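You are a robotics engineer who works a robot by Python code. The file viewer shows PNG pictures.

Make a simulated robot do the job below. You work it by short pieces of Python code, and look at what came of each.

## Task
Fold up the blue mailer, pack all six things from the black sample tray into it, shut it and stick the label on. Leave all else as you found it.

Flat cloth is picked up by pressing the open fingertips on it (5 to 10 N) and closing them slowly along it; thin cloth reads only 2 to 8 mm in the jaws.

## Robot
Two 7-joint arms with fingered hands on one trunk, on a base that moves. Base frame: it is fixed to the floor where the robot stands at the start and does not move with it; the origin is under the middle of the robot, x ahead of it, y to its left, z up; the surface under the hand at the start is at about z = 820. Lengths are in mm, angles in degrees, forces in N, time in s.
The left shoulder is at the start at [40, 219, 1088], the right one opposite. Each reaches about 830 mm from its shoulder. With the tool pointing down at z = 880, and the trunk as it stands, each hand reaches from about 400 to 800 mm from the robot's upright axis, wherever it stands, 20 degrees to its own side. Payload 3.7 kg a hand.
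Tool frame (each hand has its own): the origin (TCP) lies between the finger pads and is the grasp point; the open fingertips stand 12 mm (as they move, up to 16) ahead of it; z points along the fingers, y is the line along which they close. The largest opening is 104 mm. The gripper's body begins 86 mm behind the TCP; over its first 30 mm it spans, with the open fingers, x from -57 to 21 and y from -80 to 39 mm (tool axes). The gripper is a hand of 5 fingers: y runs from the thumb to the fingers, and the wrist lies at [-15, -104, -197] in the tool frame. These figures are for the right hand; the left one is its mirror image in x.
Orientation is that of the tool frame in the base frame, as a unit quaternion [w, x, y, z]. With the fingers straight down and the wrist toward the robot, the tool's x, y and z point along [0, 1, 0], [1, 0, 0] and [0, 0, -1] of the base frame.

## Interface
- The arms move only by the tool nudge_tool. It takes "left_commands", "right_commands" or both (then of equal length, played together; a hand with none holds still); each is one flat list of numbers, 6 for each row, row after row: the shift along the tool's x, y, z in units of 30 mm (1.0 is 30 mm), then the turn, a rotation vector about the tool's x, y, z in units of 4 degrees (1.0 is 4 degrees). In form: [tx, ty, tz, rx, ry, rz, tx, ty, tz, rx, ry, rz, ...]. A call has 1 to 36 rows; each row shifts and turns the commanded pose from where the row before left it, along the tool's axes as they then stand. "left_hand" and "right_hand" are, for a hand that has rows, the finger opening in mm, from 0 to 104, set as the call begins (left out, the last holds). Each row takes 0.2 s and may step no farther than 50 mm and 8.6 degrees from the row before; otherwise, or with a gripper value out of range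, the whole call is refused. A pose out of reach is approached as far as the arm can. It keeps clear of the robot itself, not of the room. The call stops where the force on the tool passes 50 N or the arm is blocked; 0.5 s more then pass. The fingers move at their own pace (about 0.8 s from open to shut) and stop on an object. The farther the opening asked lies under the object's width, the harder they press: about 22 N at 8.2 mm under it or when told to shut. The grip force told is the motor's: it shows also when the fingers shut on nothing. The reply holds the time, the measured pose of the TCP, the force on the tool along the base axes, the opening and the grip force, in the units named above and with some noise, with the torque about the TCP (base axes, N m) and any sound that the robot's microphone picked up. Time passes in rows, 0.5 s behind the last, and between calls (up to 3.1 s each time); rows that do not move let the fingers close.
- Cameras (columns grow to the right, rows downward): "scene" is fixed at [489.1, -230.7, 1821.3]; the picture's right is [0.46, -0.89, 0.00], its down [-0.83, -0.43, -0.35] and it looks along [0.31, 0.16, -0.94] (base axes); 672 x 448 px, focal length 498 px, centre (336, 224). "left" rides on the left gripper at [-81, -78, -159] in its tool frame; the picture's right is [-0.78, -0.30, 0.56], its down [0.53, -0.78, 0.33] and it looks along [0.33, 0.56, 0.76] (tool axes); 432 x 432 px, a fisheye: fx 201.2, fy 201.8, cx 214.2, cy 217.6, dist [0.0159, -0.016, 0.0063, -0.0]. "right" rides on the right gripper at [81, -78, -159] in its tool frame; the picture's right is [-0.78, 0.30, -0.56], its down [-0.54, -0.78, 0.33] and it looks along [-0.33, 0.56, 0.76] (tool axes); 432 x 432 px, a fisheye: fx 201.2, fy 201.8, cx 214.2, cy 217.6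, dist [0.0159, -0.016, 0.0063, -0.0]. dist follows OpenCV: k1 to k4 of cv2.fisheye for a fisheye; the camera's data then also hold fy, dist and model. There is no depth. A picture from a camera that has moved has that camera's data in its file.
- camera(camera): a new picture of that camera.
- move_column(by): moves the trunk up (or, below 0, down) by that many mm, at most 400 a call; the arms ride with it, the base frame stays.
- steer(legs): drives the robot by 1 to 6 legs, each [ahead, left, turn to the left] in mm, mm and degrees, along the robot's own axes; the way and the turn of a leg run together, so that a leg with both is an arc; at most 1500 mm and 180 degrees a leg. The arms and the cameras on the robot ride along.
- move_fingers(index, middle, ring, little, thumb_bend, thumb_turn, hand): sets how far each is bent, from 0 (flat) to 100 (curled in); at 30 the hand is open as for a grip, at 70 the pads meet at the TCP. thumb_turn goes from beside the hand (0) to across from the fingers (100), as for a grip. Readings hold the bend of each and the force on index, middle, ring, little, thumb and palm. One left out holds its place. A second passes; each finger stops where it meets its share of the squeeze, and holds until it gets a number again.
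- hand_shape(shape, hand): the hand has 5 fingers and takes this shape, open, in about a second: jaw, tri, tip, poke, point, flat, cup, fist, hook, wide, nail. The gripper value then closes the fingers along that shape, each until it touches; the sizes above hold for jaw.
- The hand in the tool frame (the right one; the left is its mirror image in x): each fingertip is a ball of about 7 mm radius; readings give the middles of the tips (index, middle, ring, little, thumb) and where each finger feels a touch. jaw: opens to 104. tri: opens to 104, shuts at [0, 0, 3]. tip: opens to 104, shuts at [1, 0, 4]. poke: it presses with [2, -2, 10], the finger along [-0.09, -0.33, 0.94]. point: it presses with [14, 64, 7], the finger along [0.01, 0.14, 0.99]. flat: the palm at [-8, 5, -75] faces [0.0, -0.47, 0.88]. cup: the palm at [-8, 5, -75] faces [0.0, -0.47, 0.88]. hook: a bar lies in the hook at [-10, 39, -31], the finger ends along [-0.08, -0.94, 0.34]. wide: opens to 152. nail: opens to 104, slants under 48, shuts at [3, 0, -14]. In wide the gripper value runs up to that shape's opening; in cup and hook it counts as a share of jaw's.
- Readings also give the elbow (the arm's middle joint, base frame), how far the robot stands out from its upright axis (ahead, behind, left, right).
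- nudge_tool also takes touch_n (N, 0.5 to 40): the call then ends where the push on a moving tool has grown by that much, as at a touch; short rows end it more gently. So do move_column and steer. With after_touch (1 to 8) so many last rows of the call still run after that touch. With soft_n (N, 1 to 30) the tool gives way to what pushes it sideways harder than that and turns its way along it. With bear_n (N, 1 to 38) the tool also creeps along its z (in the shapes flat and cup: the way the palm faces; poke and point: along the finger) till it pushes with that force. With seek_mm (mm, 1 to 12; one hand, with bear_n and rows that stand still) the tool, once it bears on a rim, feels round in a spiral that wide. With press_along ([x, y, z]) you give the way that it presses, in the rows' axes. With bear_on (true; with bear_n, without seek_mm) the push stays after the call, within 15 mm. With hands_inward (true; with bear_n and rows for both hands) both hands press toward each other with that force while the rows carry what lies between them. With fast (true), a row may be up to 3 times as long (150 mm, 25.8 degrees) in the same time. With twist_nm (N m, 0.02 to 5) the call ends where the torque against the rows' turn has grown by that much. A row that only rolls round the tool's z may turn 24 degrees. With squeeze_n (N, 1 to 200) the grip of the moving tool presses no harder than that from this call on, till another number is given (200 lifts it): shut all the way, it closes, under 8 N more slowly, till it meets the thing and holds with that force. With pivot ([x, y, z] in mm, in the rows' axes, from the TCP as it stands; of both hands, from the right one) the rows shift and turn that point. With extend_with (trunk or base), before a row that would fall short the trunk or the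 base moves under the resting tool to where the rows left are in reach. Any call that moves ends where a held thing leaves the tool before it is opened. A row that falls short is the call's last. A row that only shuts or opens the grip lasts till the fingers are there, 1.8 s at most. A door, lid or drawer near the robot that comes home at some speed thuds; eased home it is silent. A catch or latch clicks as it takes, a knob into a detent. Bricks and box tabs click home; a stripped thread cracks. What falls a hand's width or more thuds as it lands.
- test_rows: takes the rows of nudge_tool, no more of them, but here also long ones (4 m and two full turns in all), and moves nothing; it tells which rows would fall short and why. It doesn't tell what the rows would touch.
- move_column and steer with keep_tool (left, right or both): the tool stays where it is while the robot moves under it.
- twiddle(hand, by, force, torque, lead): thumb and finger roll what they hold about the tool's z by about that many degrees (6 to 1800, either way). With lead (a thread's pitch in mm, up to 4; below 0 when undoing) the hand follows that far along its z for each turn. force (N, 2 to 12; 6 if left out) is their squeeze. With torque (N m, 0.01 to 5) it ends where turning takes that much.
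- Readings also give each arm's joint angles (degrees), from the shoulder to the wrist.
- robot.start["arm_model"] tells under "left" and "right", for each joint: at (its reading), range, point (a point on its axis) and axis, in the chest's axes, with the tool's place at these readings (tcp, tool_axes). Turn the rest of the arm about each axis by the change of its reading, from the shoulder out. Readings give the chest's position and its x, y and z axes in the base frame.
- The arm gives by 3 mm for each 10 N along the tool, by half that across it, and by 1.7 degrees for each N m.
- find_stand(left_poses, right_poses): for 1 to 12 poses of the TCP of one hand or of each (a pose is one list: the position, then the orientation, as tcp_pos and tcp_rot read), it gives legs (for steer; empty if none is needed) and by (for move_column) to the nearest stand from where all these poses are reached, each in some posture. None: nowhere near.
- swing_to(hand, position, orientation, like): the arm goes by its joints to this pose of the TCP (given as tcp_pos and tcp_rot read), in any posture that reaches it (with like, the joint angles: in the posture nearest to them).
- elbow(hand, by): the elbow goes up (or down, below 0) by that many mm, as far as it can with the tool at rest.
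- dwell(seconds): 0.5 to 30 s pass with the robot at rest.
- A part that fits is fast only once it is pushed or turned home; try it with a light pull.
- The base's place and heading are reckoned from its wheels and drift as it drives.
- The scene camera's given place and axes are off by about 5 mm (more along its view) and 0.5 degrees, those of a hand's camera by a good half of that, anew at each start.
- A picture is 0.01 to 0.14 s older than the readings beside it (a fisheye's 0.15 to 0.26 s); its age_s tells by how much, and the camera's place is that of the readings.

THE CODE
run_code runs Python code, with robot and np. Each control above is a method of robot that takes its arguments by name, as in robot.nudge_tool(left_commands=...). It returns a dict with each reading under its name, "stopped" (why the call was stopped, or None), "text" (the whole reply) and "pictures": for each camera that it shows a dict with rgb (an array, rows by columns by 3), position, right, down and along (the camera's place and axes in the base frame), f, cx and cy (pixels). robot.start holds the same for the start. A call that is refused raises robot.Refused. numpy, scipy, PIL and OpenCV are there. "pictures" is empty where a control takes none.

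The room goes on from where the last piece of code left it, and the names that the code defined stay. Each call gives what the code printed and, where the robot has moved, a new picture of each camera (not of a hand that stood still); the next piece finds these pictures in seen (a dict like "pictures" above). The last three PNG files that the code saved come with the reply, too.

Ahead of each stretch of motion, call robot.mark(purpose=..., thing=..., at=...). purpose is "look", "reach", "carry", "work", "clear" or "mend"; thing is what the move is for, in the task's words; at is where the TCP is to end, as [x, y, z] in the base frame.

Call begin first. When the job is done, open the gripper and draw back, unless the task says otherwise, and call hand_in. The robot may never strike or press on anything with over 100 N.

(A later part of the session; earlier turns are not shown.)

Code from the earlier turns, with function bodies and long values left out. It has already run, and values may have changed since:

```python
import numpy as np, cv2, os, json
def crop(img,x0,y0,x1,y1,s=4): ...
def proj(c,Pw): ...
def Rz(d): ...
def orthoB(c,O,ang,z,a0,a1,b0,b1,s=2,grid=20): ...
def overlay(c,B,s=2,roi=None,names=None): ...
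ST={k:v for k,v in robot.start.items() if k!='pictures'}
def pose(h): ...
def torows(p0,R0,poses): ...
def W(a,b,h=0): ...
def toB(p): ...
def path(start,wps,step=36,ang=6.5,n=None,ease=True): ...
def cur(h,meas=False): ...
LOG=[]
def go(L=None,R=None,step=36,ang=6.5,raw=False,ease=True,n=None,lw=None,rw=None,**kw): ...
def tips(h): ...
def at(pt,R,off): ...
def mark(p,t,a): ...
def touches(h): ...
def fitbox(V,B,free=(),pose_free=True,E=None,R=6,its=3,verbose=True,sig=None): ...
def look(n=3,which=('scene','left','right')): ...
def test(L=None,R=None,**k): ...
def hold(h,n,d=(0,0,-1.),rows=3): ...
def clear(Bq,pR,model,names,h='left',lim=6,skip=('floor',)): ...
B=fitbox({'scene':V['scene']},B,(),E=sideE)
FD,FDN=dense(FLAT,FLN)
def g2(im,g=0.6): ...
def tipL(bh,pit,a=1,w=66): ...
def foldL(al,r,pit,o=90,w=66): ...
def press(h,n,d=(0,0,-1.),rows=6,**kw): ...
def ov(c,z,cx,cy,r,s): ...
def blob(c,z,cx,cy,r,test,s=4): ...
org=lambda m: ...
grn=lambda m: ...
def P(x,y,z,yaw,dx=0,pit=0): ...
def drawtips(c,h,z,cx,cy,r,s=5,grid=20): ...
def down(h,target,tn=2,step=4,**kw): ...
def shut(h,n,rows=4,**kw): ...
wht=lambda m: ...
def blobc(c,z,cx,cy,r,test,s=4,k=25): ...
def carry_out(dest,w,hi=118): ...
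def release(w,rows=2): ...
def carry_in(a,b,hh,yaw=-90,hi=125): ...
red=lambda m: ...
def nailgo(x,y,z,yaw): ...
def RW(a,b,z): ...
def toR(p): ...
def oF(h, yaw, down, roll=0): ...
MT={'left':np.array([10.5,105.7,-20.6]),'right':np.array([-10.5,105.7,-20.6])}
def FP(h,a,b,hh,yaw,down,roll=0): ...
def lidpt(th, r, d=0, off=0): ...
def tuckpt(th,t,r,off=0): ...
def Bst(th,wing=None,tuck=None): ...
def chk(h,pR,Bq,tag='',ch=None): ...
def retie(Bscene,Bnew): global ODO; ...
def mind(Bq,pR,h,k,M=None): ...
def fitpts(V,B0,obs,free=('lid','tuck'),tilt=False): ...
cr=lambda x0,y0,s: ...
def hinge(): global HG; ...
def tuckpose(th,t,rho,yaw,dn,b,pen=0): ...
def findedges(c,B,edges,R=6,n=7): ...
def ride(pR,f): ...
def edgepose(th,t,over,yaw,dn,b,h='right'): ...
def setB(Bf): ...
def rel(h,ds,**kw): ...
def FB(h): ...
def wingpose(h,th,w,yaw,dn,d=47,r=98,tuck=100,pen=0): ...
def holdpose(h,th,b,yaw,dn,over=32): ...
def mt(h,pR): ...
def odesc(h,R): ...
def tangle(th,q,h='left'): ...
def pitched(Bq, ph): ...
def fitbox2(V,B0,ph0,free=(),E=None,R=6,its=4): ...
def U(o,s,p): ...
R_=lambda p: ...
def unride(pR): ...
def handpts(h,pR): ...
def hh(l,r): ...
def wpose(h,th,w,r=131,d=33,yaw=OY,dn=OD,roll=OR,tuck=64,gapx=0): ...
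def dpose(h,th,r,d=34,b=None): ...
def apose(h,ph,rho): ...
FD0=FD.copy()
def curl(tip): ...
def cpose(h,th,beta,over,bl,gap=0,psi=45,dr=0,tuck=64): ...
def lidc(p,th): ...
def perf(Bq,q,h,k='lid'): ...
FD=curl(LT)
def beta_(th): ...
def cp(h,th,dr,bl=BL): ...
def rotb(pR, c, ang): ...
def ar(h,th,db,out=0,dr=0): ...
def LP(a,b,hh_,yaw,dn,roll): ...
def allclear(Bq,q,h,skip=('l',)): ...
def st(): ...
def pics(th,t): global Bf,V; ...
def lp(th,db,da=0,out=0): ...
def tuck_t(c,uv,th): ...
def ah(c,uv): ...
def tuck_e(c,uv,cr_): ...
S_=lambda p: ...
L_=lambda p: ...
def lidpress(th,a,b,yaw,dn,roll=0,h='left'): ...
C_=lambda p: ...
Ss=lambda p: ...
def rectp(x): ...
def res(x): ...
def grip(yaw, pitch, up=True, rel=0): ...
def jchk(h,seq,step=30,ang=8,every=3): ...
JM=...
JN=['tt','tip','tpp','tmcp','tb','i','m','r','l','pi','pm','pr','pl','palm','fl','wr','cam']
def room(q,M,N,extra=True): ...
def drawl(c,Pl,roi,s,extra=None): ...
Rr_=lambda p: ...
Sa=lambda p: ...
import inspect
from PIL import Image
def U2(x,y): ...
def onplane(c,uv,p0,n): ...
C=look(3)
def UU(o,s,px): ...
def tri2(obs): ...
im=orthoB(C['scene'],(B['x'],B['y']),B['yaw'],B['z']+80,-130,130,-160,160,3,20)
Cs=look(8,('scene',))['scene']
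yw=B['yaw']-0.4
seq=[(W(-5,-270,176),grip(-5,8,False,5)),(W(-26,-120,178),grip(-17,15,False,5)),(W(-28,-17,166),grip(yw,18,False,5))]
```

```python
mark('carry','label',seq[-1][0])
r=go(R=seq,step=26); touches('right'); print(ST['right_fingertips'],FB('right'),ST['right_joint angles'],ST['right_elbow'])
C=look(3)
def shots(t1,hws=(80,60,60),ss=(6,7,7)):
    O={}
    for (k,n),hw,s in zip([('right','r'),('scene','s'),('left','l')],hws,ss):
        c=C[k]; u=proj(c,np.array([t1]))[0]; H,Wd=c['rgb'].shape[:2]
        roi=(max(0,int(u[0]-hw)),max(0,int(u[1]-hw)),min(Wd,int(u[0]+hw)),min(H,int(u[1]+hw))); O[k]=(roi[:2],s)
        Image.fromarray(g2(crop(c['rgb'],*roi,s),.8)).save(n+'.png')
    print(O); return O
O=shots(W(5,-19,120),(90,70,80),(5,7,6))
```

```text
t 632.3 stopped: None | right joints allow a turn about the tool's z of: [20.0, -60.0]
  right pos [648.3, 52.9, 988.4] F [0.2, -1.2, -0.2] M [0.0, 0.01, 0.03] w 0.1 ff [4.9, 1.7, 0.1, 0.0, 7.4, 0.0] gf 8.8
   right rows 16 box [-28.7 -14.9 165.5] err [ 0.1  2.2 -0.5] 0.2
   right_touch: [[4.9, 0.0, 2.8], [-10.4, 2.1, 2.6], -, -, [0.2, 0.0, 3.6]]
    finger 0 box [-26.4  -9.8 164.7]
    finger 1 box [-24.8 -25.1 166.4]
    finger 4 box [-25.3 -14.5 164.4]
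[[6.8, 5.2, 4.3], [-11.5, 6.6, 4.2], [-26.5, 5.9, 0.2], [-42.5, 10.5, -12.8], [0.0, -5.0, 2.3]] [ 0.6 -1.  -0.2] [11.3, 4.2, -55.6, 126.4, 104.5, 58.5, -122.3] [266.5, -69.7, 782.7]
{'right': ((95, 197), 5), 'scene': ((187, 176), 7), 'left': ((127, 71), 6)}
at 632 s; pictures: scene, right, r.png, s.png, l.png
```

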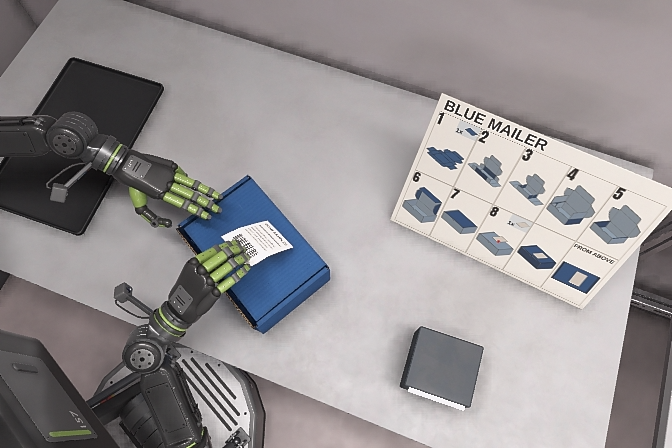

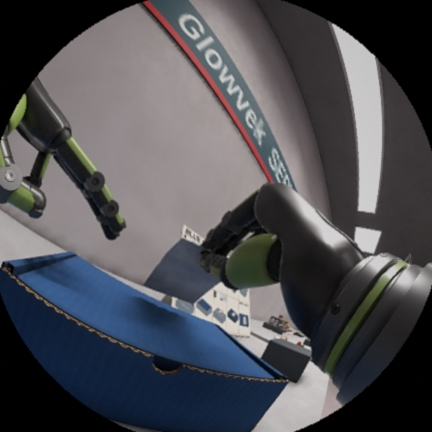

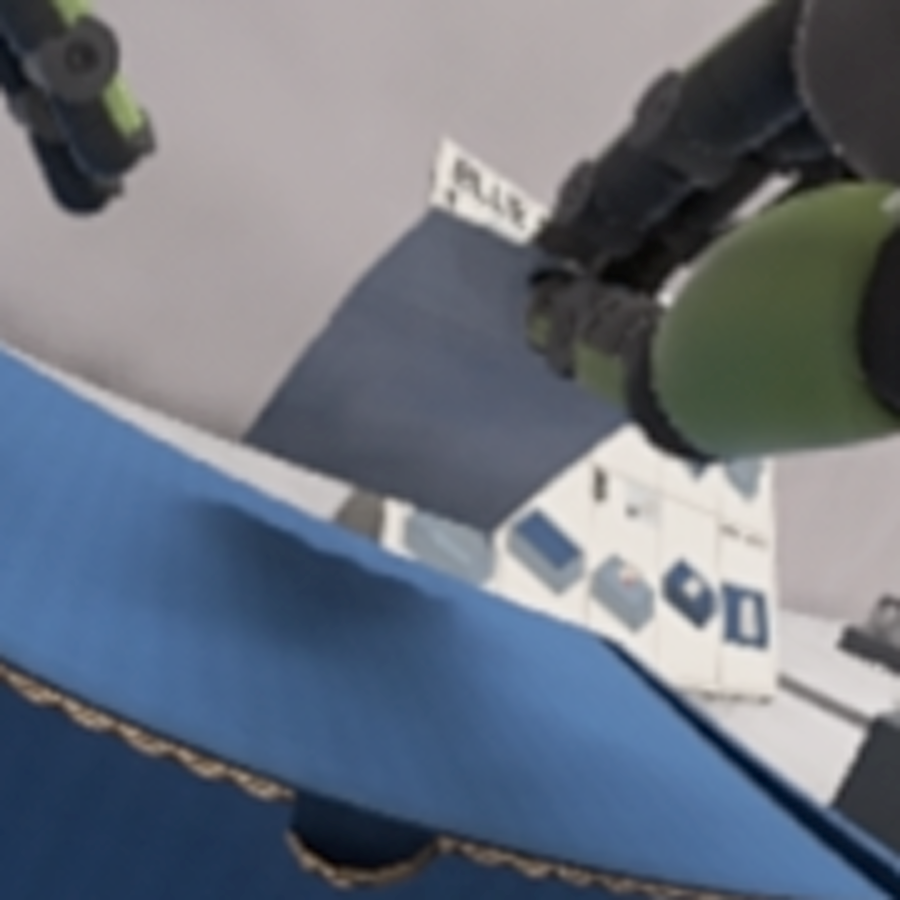

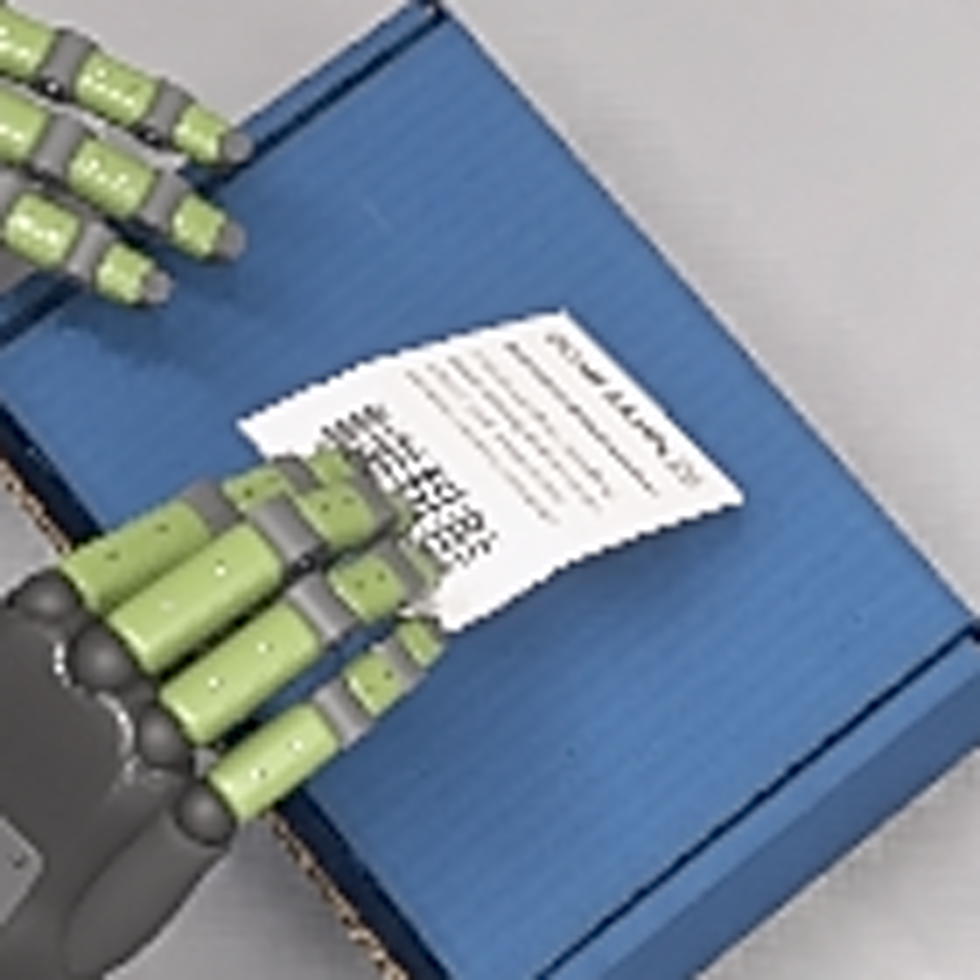

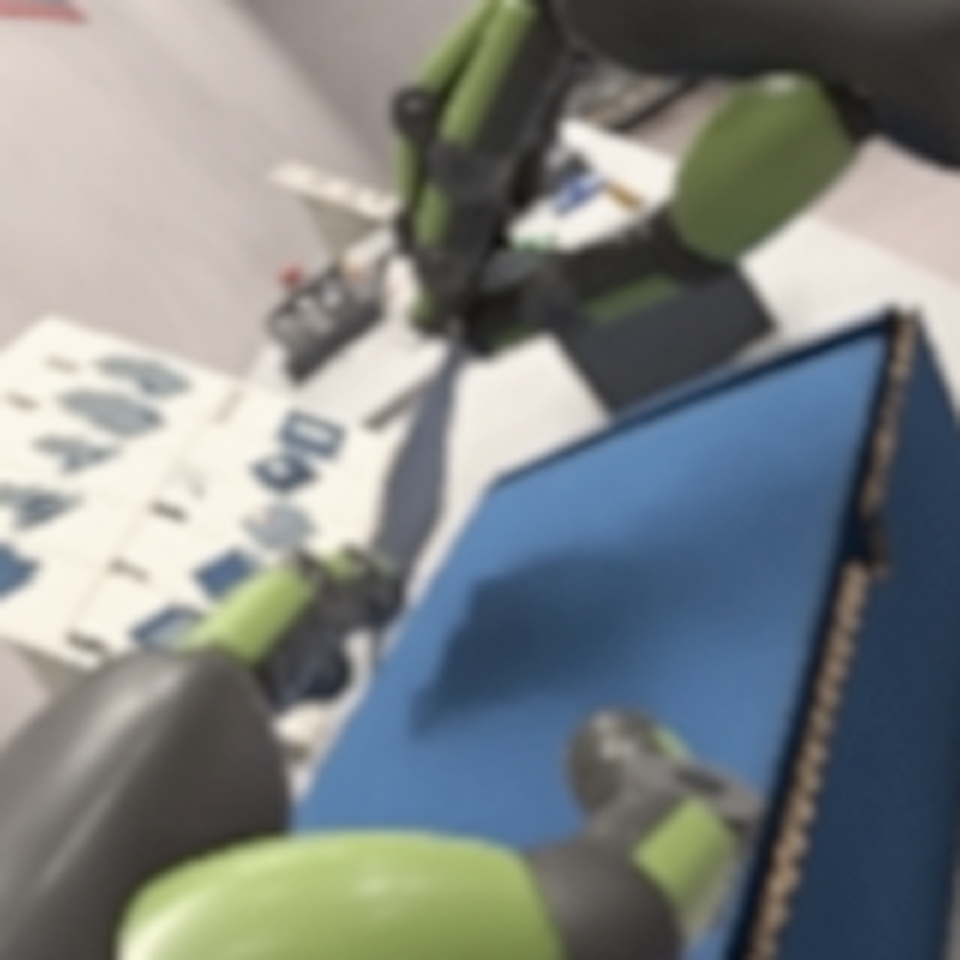

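```python
for nm,ps,pr in [('NL',(237,422),(433,208)),('FL',(564,311),(243,440)),('FR',(745,502),(490,534))]:
    x,e=tri2([(C['scene'],UU(*O['scene'],ps)),(C['right'],UU(*O['right'],pr))]); print(nm,np.round(toB(x),1),e)
# lid corners as a control
for nm,ps,pr in [('lid BR',(968,625),(607,638))]:
    x,e=tri2([(C['scene'],UU(*O['scene'],ps)),(C['right'],UU(*O['right'],pr))]); print(nm,np.round(toB(x),1),e)
print(test(R=[(W(-38,-17,135),grip(yw,19,False,5)),(W(-46,-17,112),grip(yw,20,False,5))])['text'][:200])
print(test(R=[(W(-38,-17,135),grip(yw,19,False,5)),(W(-46,-17,112),grip(yw,20,False,5)),(W(-110,-17,125),grip(yw,20,False,5))])['text'][:200])
st()
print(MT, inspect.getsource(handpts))
```

```text
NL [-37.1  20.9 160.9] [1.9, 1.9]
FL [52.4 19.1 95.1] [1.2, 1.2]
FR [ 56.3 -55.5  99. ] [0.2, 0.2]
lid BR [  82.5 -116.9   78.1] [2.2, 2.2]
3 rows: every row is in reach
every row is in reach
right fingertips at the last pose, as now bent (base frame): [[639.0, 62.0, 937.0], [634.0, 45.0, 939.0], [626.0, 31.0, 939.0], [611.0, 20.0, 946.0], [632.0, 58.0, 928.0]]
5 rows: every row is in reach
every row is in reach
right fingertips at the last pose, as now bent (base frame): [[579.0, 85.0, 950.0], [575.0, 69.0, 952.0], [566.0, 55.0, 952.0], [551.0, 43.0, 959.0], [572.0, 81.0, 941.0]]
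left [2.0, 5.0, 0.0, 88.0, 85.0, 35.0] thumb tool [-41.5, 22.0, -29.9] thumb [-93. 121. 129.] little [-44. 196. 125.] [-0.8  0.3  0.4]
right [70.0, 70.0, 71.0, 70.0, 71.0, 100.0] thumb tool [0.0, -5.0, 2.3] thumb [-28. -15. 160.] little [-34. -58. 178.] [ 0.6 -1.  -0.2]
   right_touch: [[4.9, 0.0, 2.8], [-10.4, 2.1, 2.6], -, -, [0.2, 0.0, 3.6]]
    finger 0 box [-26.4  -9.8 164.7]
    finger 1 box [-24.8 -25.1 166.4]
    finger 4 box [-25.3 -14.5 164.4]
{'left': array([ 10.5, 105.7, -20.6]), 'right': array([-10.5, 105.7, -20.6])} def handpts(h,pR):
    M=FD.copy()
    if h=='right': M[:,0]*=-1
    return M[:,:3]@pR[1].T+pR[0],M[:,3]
at 632 s; pictures: scene
```

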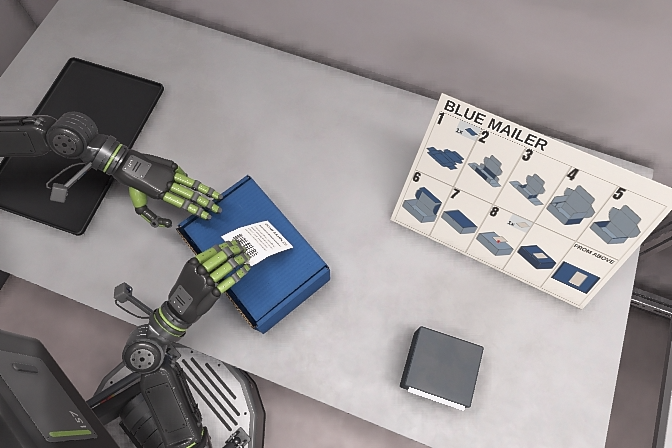

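```python
TL=np.array(ST['left_fingertips']); print(TL)
MT0=dict(MT)
Rfin=(W(-44.5,-17.5,112),grip(yw,20,False,5))
def hj(l,r):
    a=np.vstack([FD[:,:3],TL])@l[1].T+l[0]; ra=np.r_[FD[:,3],[9]*5]; nm=list(FDN)+['I','M','R','L','T']
    b=JM[:,:3]@r[1].T+r[0]; D=np.linalg.norm(a[:,None]-b[None],axis=2)-ra[:,None]-JM[None,:,3]; i,j=np.unravel_index(D.argmin(),D.shape); return f'{nm[i]}-{JN[j]}{D.min():.0f}'
for yawl in (-70,-85):
  for dn in (40,48,55):
    Rl=oF('left',yawl,dn,0); q=at(W(38,-19,87),Rl,TL[1])
    T=np.array([toB(q[0]+q[1]@t) for t in TL])
    print(yawl,dn,np.round(T).astype(int).tolist(),hj(q,Rfin),robot.test_rows(left_commands=torows(*cur('left'),path(cur('left'),[(q[0]+[0,0,25],q[1]),q],40,8,ease=False)))['text'][:40].split('\n')[0])
print(ST['left_joint angles'])
```

```text
[[-11.3  93.6 -23.4]
 [  9.8  98.7 -11.9]
 [ 30.7  98.9 -24. ]
 [ 38.3 -16.3 -45.6]
 [-41.5  22.  -29.9]]
-70 40 [[16, -21, 98], [38, -19, 87], [58, -12, 99], [25, 100, 117], [-37, 36, 103]] t-i5 every row is in reach
-70 48 [[17, -23, 99], [38, -19, 87], [58, -13, 99], [27, 95, 133], [-36, 33, 113]] t-i0 every row is in reach
-70 55 [[17, -24, 99], [38, -19, 87], [59, -15, 99], [29, 89, 146], [-34, 30, 122]] t-i-2 every row is in reach
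-85 40 [[17, -15, 98], [38, -19, 87], [59, -17, 99], [56, 99, 117], [-20, 53, 103]] t-i21 every row is in reach
-85 48 [[17, -17, 99], [38, -19, 87], [59, -19, 99], [57, 94, 133], [-20, 50, 113]] t-i16 every row is in reach
-85 55 [[17, -19, 99], [38, -19, 87], [59, -20, 99], [57, 87, 146], [-19, 47, 122]] t-i12 every row is in reach
[69.1, 73.8, -72.2, 118.1, 115.8, -39.3, -35.0]
at 632 s; pictures: scene
```

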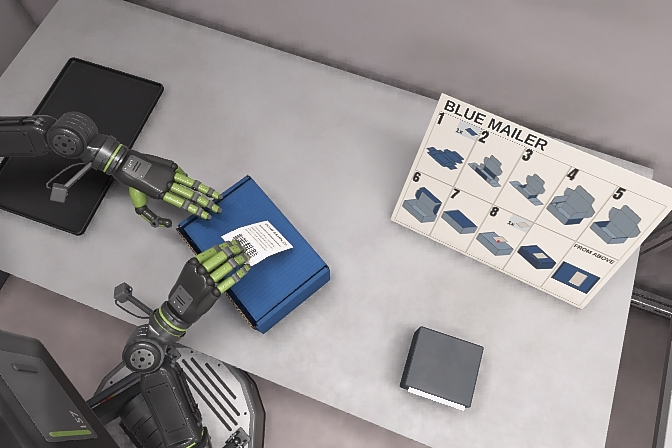

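```python
Rl=oF('left',-85,40,0)
def LP(a,b,h,R_=None): return at(W(a,b,h),Rl if R_ is None else R_,TL[1])
Ls=[LP(12,66,146,oF('left',-69,26,0)),LP(32,42,135,oF('left',-78,34,0)),LP(43,5,118,oF('left',-84,39,0)),LP(46,-17,106)]
Rs=[(W(-28.5,-17.5,146),grip(yw,18,False,5)),(W(-37,-17.5,130),grip(yw,19,False,5)),(W(-42,-17.5,119),grip(yw,20,False,5)),(W(-44.5,-17.5,112),grip(yw,20,False,5))]
for l,r_ in zip(Ls,Rs):
    T=np.array([toB(l[0]+l[1]@t) for t in TL]); print(np.round(T).astype(int).tolist(),hj(l,r_))
JS=JM.copy()
for i,n in enumerate(JN):
    if n=='tt': JS[i,1]+=17
    if n=='tip': JS[i,1]+=12
    if n=='tpp': JS[i,1]+=8
    if n=='tmcp': JS[i,1]+=5
print(room(Rs[-1],JS,JN))
```

```text
[[-11, 66, 156], [12, 66, 146], [30, 76, 158], [-4, 188, 148], [-64, 121, 143]] i-i60
[[10, 44, 146], [32, 42, 135], [52, 48, 147], [35, 164, 153], [-34, 108, 143]] i-i49
[[21, 8, 129], [43, 5, 118], [64, 8, 130], [59, 124, 146], [-16, 77, 133]] i-i40
[[25, -13, 117], [46, -17, 106], [67, -15, 118], [64, 101, 136], [-12, 55, 122]] t-i26
table:wr45 box:tpp3
at 632 s; pictures: none, as the robot has not moved
```

```python
Rs=[(W(-28.5,-17.5,146),grip(yw,19,False,5)),(W(-37,-17.5,130),grip(yw,20,False,5)),(W(-42,-17.5,119),grip(yw,21,False,5)),(W(-44.5,-17.5,112),grip(yw,22,False,5))]
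print(room(Rs[-1],JS,JN))
pl=[];pr=[]; l0=cur('left'); r0=cur('right')
for l,r_,n in zip(Ls,Rs,(3,3,3,3)):
    pl+=path(l0,[l],40,8,n,False); pr+=path(r0,[r_],40,8,n,False); l0,r0=l,r_
print(len(pl),len(pr))
mark('carry','label',Rs[-1][0])
r=go(L=pl,R=pr,raw=True); touches('right'); touches('left'); print(FB('right'),FB('left'),np.round(toB(tips('left')[1]),1))
C=look(3); O=shots(W(5,-19,90),(90,70,80),(5,7,6))
Image.fromarray(orthoB(C['scene'],(B['x'],B['y']),B['yaw'],B['z']+80,-130,130,-160,160,3,20)).save('s.png')
```

```text
box:tpp5
12 12
t 635.2 stopped: None | left joints allow a turn about the tool's z of: [120.0, -210.0] / right joints allow a turn about the tool's z of: [30.0, -70.0]
  left pos [735.9, 119.5, 911.4] F [-0.4, 0.1, 0.4] M [0.01, 0.0, 0.01] w 63.9 ff [0.1, 0.1, 0.1, 0.0, 0.0, 0.0] gf 0.0
  right pos [632.9, 57.5, 933.7] F [0.3, 0.2, -0.3] M [0.0, 0.01, 0.03] w 0.1 ff [4.7, 1.8, 0.0, 0.0, 7.2, 0.0] gf 8.3
   left rows 12 box [27.6 79.6 88.5] err [-0.3 -0.4 -2.9] 0.6
   right rows 12 box [-44.7 -16.4 110.8] err [ 0.2  1.1 -1.2] 0.3
   right_touch: [[4.5, -0.1, 3.3], [-11.6, 1.3, 2.9], -, -, [-0.2, 0.2, 3.2]]
    finger 0 box [-42.  -11.7 109.6]
    finger 1 box [-40.6 -27.8 110.5]
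    finger 4 box [-41.6 -16.4 109.8]
[ 0.2  0.3 -0.3] [-0.4 -0.1  0.4] [ 46.5 -17.5 102.4]
{'right': ((100, 172), 5), 'scene': ((189, 181), 7), 'left': ((131, 88), 6)}
at 635 s; pictures: scene, right, left, r.png, l.png, s.png
```

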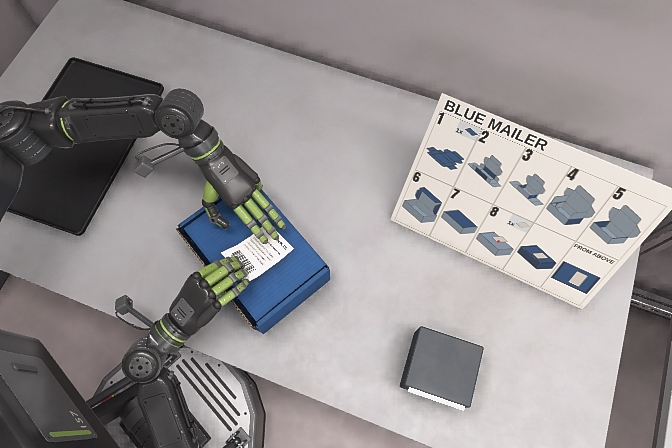

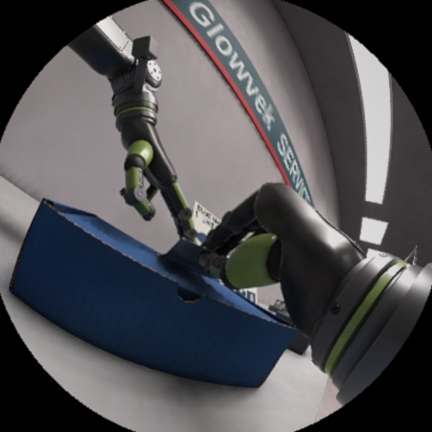

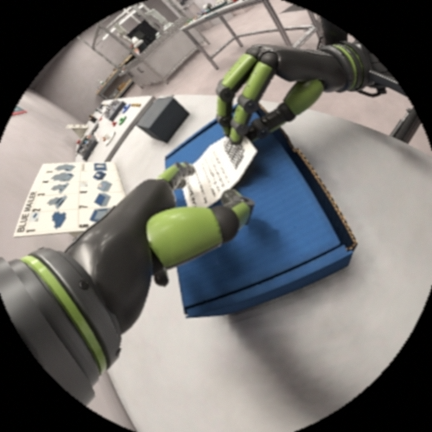

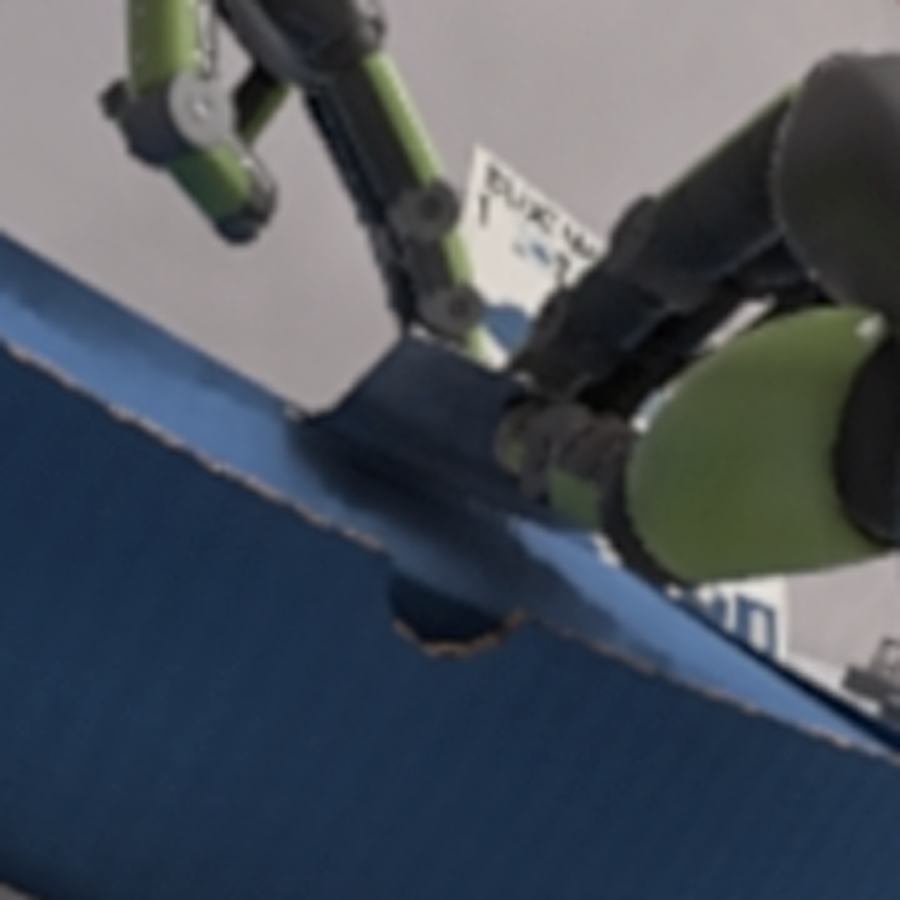

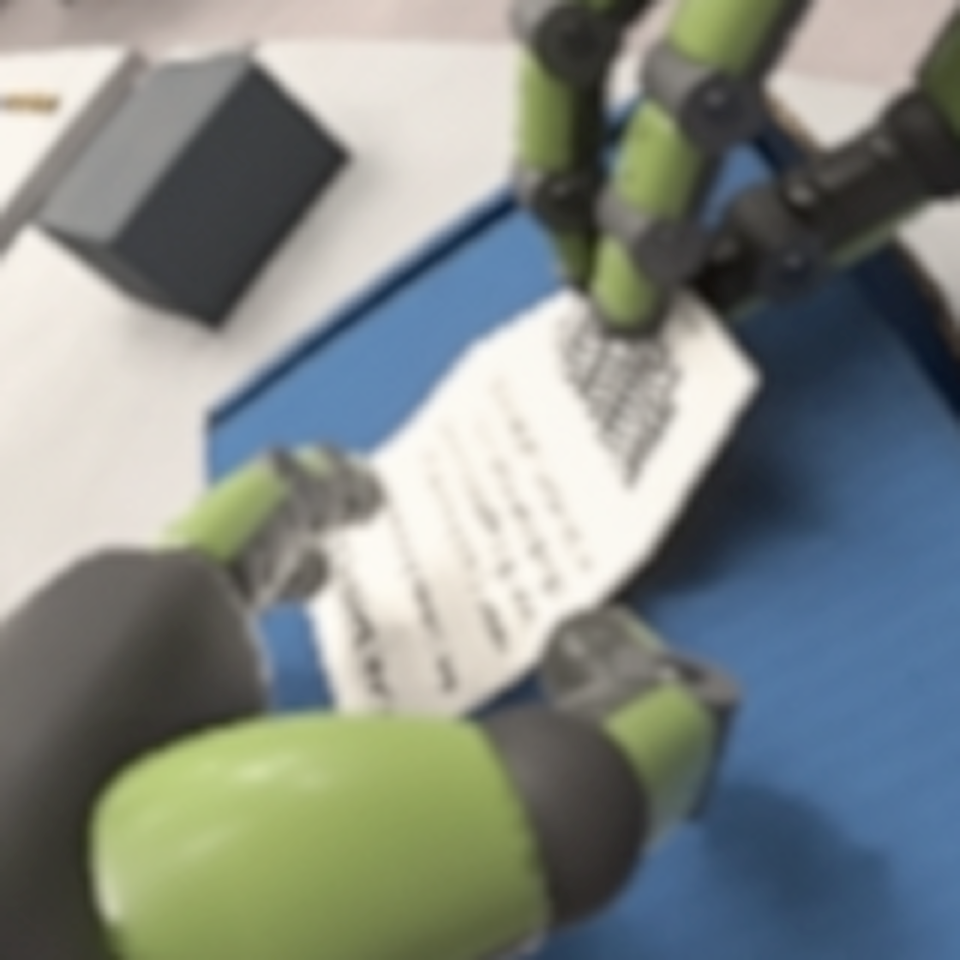

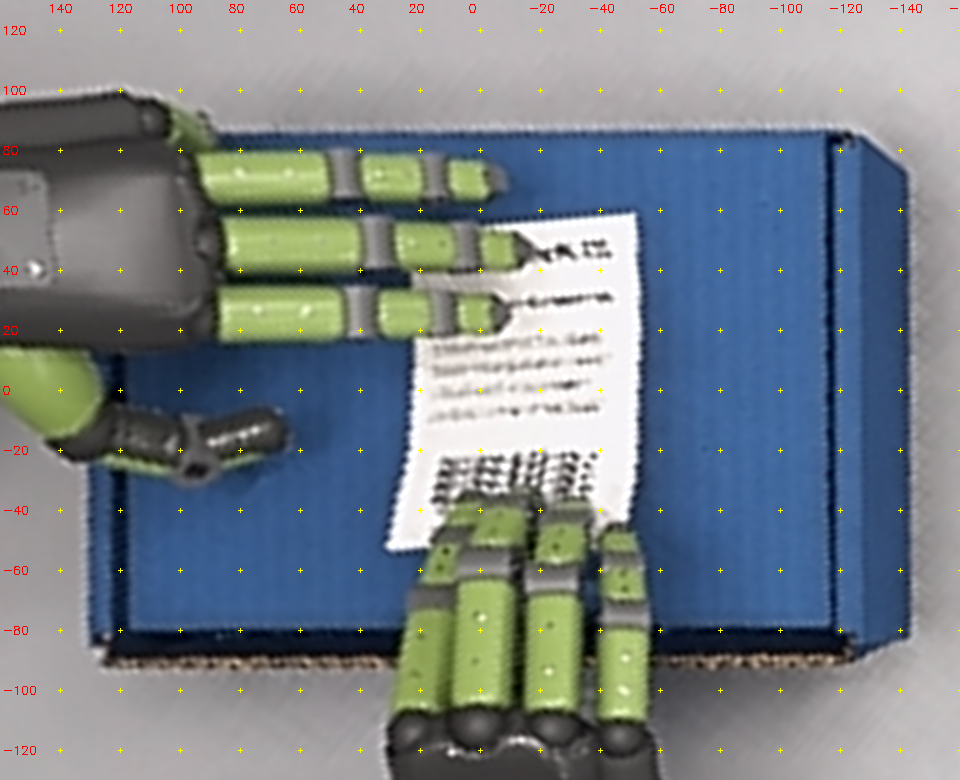

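```python
mark('work','label',LP(46,-20,88)[0])
p,R=cur('right'); Rs2=(p,Rz(-2.8)@R)
pr=path((p,R),[Rs2],40,8,2,False)+[Rs2]
pl=path(cur('left'),[LP(46,-20,96)],40,8,3,False)
r=go(L=pl,R=pr,raw=True); print(np.round(toB(tips('left')[1]),1)); touches('left')
Cs=look(2,('scene',))['scene']
Image.fromarray(orthoB(Cs,(B['x'],B['y']),B['yaw'],B['z']+80,-100,100,-130,130,4,20)).save('s.png')
```

```text
t 636.3 stopped: None | left joints allow a turn about the tool's z of: [120.0, -210.0] / right joints allow a turn about the tool's z of: [30.0, -70.0]
  left pos [734.9, 117.4, 900.0] F [-0.8, 0.5, 0.2] M [-0.02, -0.01, -0.02] w 63.9 ff [0.0, 0.1, 0.1, 0.0, 0.0, 0.0] gf 0.0
  right pos [633.6, 56.9, 932.0] F [0.6, -0.1, -0.3] M [0.01, 0.0, 0.0] w 0.1 ff [4.8, 1.8, 0.1, 0.0, 7.4, 0.1] gf 8.1
   left rows 3 box [27.4 77.3 77.1] err [-0.1  0.3 -4.3] 0.6
   right rows 3 box [-43.8 -16.7 109.1] err [ 0.9  0.5 -2.9] 0.3
[ 46.4 -19.8  91. ]
at 636 s; pictures: scene, left, s.png
```

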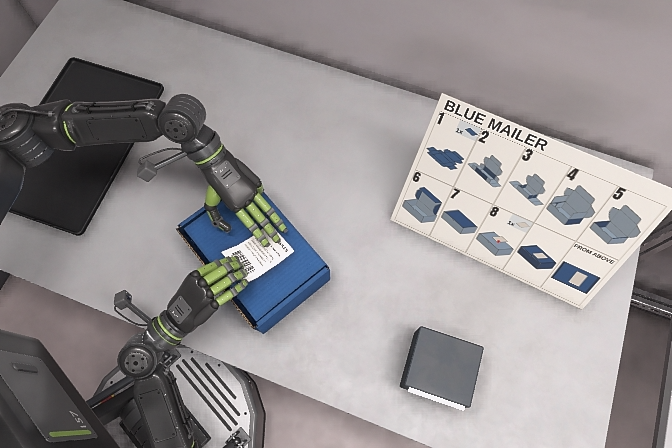

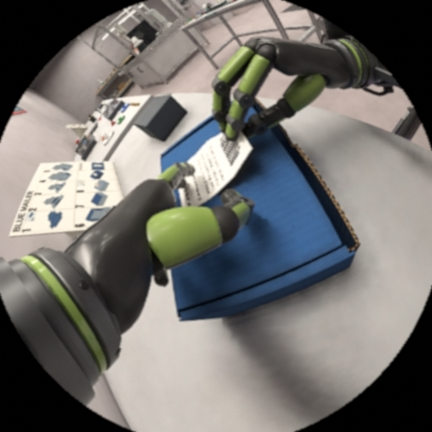

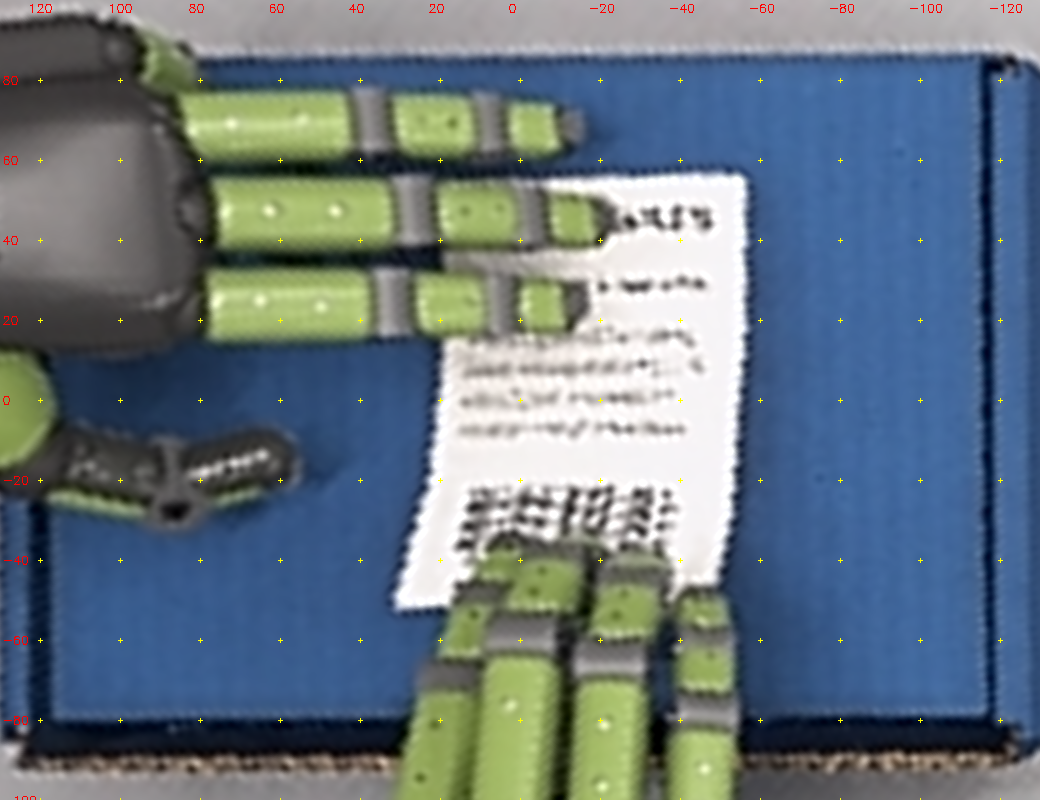

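```python
hold('left',7,rows=6); r=LOG[-1]
print(np.round([toB(t) for t in tips('left')],1),FB('left'),FB('right')); print([l for l in r['text'].split('\n') if not any(l.startswith(k) for k in ('left_','right_','chest','robot x','stands','trunk','clock'))])
Cs=look(2,('scene',))['scene']
Image.fromarray(orthoB(Cs,(B['x'],B['y']),B['yaw'],B['z']+80,-100,100,-130,130,4,20)).save('s.png')
```

```text
t 638.0 stopped: None | left joints allow a turn about the tool's z of: [120.0, -210.0]
  left pos [736.0, 117.8, 890.1] F [1.0, 0.8, 4.0] M [-0.48, 0.09, -0.02] w 64.2 ff [0.0, 4.6, 0.0, 0.1, 0.1, 0.0] gf 2.6
   left_touch: [-, [11.0, 101.9, -10.4], -, -, -]
    finger 1 box [ 48.7 -21.9  81.3]
[[ 25.7 -15.2  94. ]
 [ 47.1 -22.3  85.8]
 [ 68.  -16.6  94.7]
 [ 64.9  99.5 112. ]
 [-11.   53.5  98. ]] [0.6 1.1 4. ] [ 0.5 -1.4 -0.2]
["left joints allow a turn about the tool's z of: [120.0, -210.0]"]
at 638 s; pictures: scene, left, s.png
```

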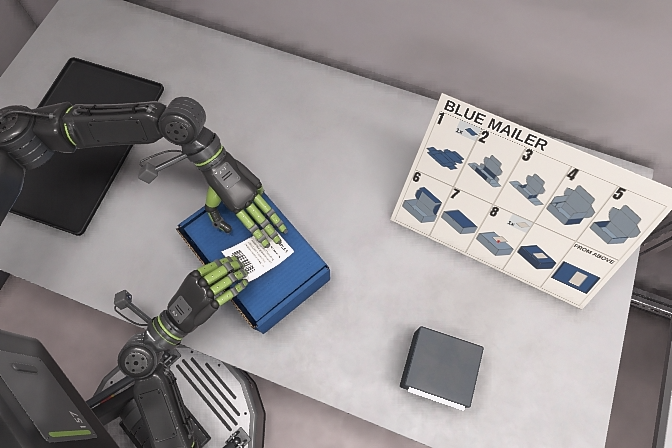

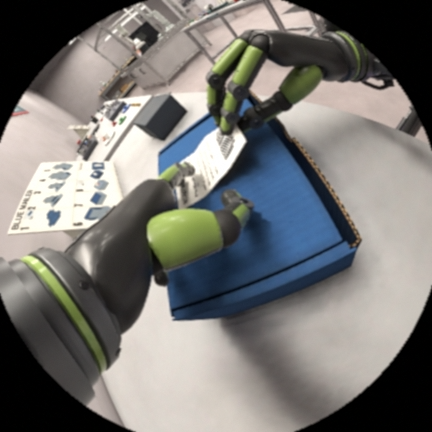

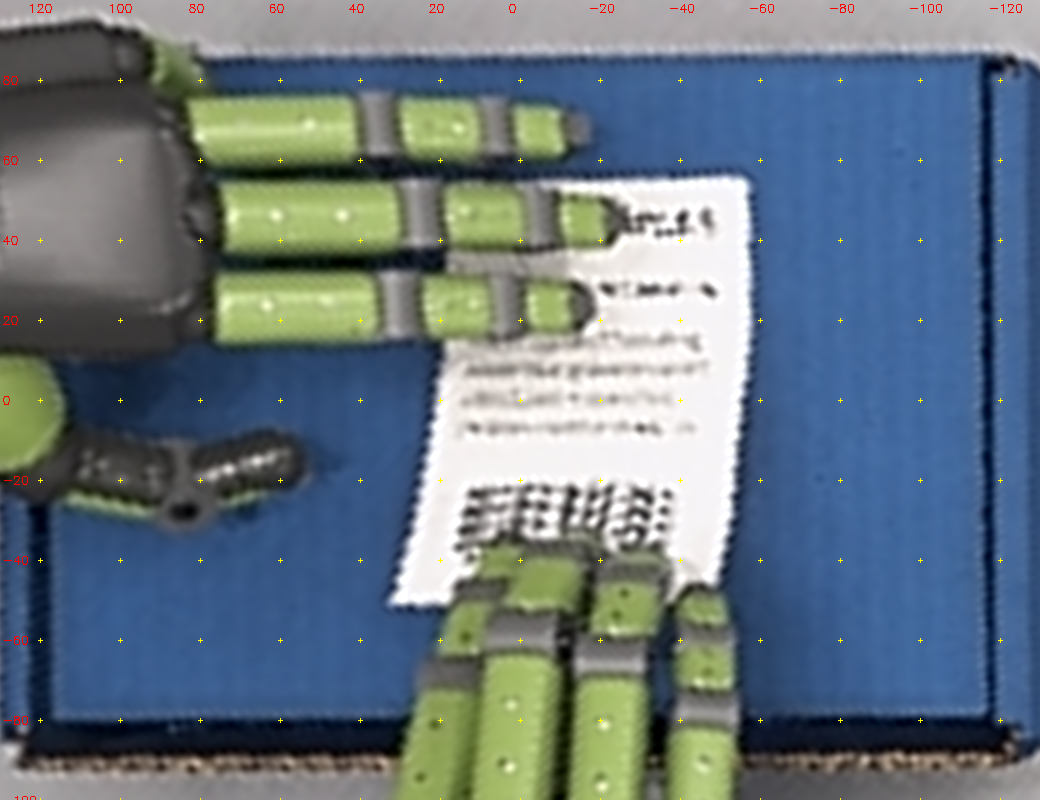

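```python
print([(n,np.round(m).astype(int).tolist()) for n,m in zip(FDN,FD0) if n in('t','l')][:8])
print('right MT',MT['right'])
Lp=pose('left'); TLn=np.array(ST['left_fingertips'])
def hf(r_):
    a=np.vstack([FD[[n not in('t',) for n in FDN],:3],TLn,[(TLn[4]+[-8,-30,-12])]])@Lp[1].T+Lp[0]; ra=np.r_[FD[[n not in('t',) for n in FDN],3],[9]*6]
    M=FD0.copy(); M[:,0]*=-1; b=M[:,:3]@r_[1].T+r_[0]; D=np.linalg.norm(a[:,None]-b[None],axis=2)-ra[:,None]-M[None,:,3]; i,j=np.unravel_index(D.argmin(),D.shape)
    Pb=np.array([toB(p) for p in b]); over=(np.abs(Pb[:,0])<100)&(np.abs(Pb[:,1])<135); lo={}
    for n,p,rr,o in zip(FDN,Pb,M[:,3],over):
        if o: lo[n]=min(lo.get(n,999),int(round(p[2]-rr)))
    return f'hands {D.min():.0f} ({FDN[j]})',lo
yq=grip(yw-2.8,22,False,5)
rel_=[(W(-70,-18,113),yq),(W(-100,-20,128),grip(yw,32,False,5)),(W(-112,-22,128),grip(yw+3,55,False,5))]
for q in rel_: print(room(q,JM,JN))
for yawr in (0,12):
  for dn in (15,25):
    w=[FP('right',-5,-20,120,yawr,dn),FP('right',3,-20,86,yawr,dn),FP('right',-51,-20,84,yawr,dn)]
    print(yawr,dn,hf(w[1]),np.round(toB(w[0][0])),robot.test_rows(right_commands=torows(*cur('right'),path(cur('right'),rel_+w,45,8,ease=False)))['text'][:150].split('\n')[0])
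```

```text
[('l', [44, 21, -82, 10]), ('l', [44, 22, -81, 10]), ('l', [45, 24, -80, 10]), ('l', [45, 25, -79, 10]), ('l', [45, 27, -78, 10]), ('l', [46, 28, -77, 10]), ('l', [46, 30, -76, 10]), ('l', [46, 32, -75, 10])]
right MT [-10.5 105.7 -20.6]
box:tt2
box:tt25
box:tt42
0 15 ('hands 9 (m)', {'i': 78, 'm': 78, 'r': 78, 'l': 79, 't': 77}) [-90.  -9.  54.] every row is in reach
0 25 ('hands 9 (m)', {'i': 80, 'm': 78, 'r': 80, 'l': 85, 't': 89}) [-100.   -9.   70.] right hand would fall short: row 7, 8 (row 7: the arm would meet the robot's body; short by 7.0 mm and 2.0 degrees; another posture of the arm reaches
12 15 ('hands 9 (m)', {'i': 78, 'm': 78, 'r': 78, 'l': 79, 't': 77}) [-91. -27.  54.] every row is in reach
12 25 ('hands 9 (m)', {'i': 80, 'm': 78, 'r': 80, 'l': 85, 't': 89}) [-101.  -30.   70.] every row is in reach
at 638 s; pictures: scene
```

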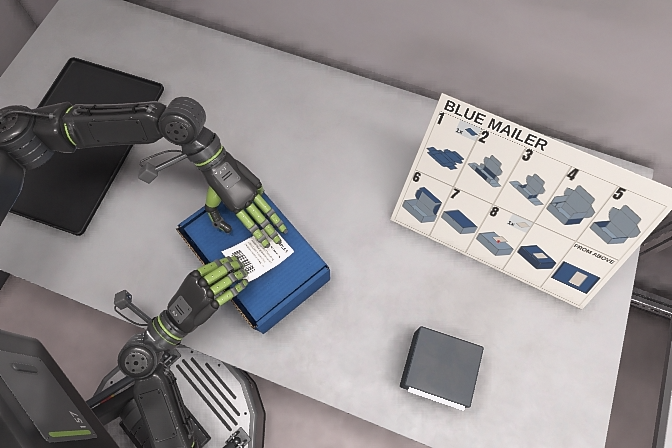

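```python
p,R=cur('right')
rel_=[(W(-72,-18,118),yq),(W(-100,-22,130),grip(yw+2,33,False,5)),(W(-112,-30,126),grip(yw+7,58,False,5))]
w=[FP('right',-5,-20,120,12,24),FP('right',3,-20,86,12,24),FP('right',-51,-20,84,12,24)]
print(robot.test_rows(right_commands=torows(*cur('right'),path(cur('right'),rel_+w,45,8,ease=False)))['text'][:150].split('\n')[0])
M=FD0.copy(); M[:,0]*=-1
print(hf(rel_[-1]), mt('right',rel_[-1]))
pr=[(p+[0,0,1.5],R),(p+[0,0,2.5],R)]; pr+=path(pr[-1],[rel_[0]],40,8,3,False); pr+=path(rel_[0],rel_[1:],20,7,None,False)
mark('clear','label',rel_[-1][0])
r=go(R=pr,raw=True,rw=11); print(r['stopped']); touches('right'); touches('left'); print(FB('left'),np.round([toB(t) for t in tips('left')],1),ST['right_joint angles'])
C=look(2); O=shots(W(-5,-19,85),(90,70,80),(5,7,6))
Image.fromarray(orthoB(C['scene'],(B['x'],B['y']),B['yaw'],B['z']+80,-100,100,-130,130,4,20)).save('s.png')
```

```text
right hand would fall short: row 5, 6 (row 5: joint 4 at its end (1 is at the shoulder); short by 4.0 mm and 6.0 degrees; another posture of the arm r
('hands 86 (i)', {'i': 191, 'm': 191, 'r': 188, 'l': 185, 't': 190}) [-32. -33. 199.]
t 641.0 stopped: None | right hand out of reach, approached as far as the arm can: row 10 (row 10: joint 4 at its end (1 is at the shoulder); short by 4.0 mm and 5.0 degrees) / right joints allow a turn about the tool's z of: [20.0, 0.0]
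  right pos [571.7, 71.7, 948.9] F [0.0, 0.2, 0.7] M [-0.01, 0.02, -0.01] w 11.5 ff [0.1, 0.0, 0.1, 0.0, 0.8, 0.1] gf 0.1
   right rows 11 box [-106.8  -26.2  126. ] err [ 6.3  1.6 -0. ] 11.0
None
   right_touch: [-, -, -, -, [0.0, -6.4, 1.6]]
    finger 4 box [-110.4  -26.4  120.5]
   left_touch: [-, [8.6, 103.8, -13.0], -, -, -]
    finger 1 box [ 44.1 -26.9  80.2]
[-1.7  0.6  6.8] [[ 23.3 -18.   90.1]
 [ 43.6 -26.5  84.9]
 [ 65.6 -19.6  90.9]
 [ 63.1  96.7 107.1]
 [-13.   50.9  93.3]] [19.2, 3.1, -66.4, 143.8, 130.2, 97.5, -140.5]
{'right': ((100, 150), 5), 'scene': ((185, 185), 7), 'left': ((128, 77), 6)}
at 641 s; pictures: scene, right, left, r.png, l.png, s.png
```

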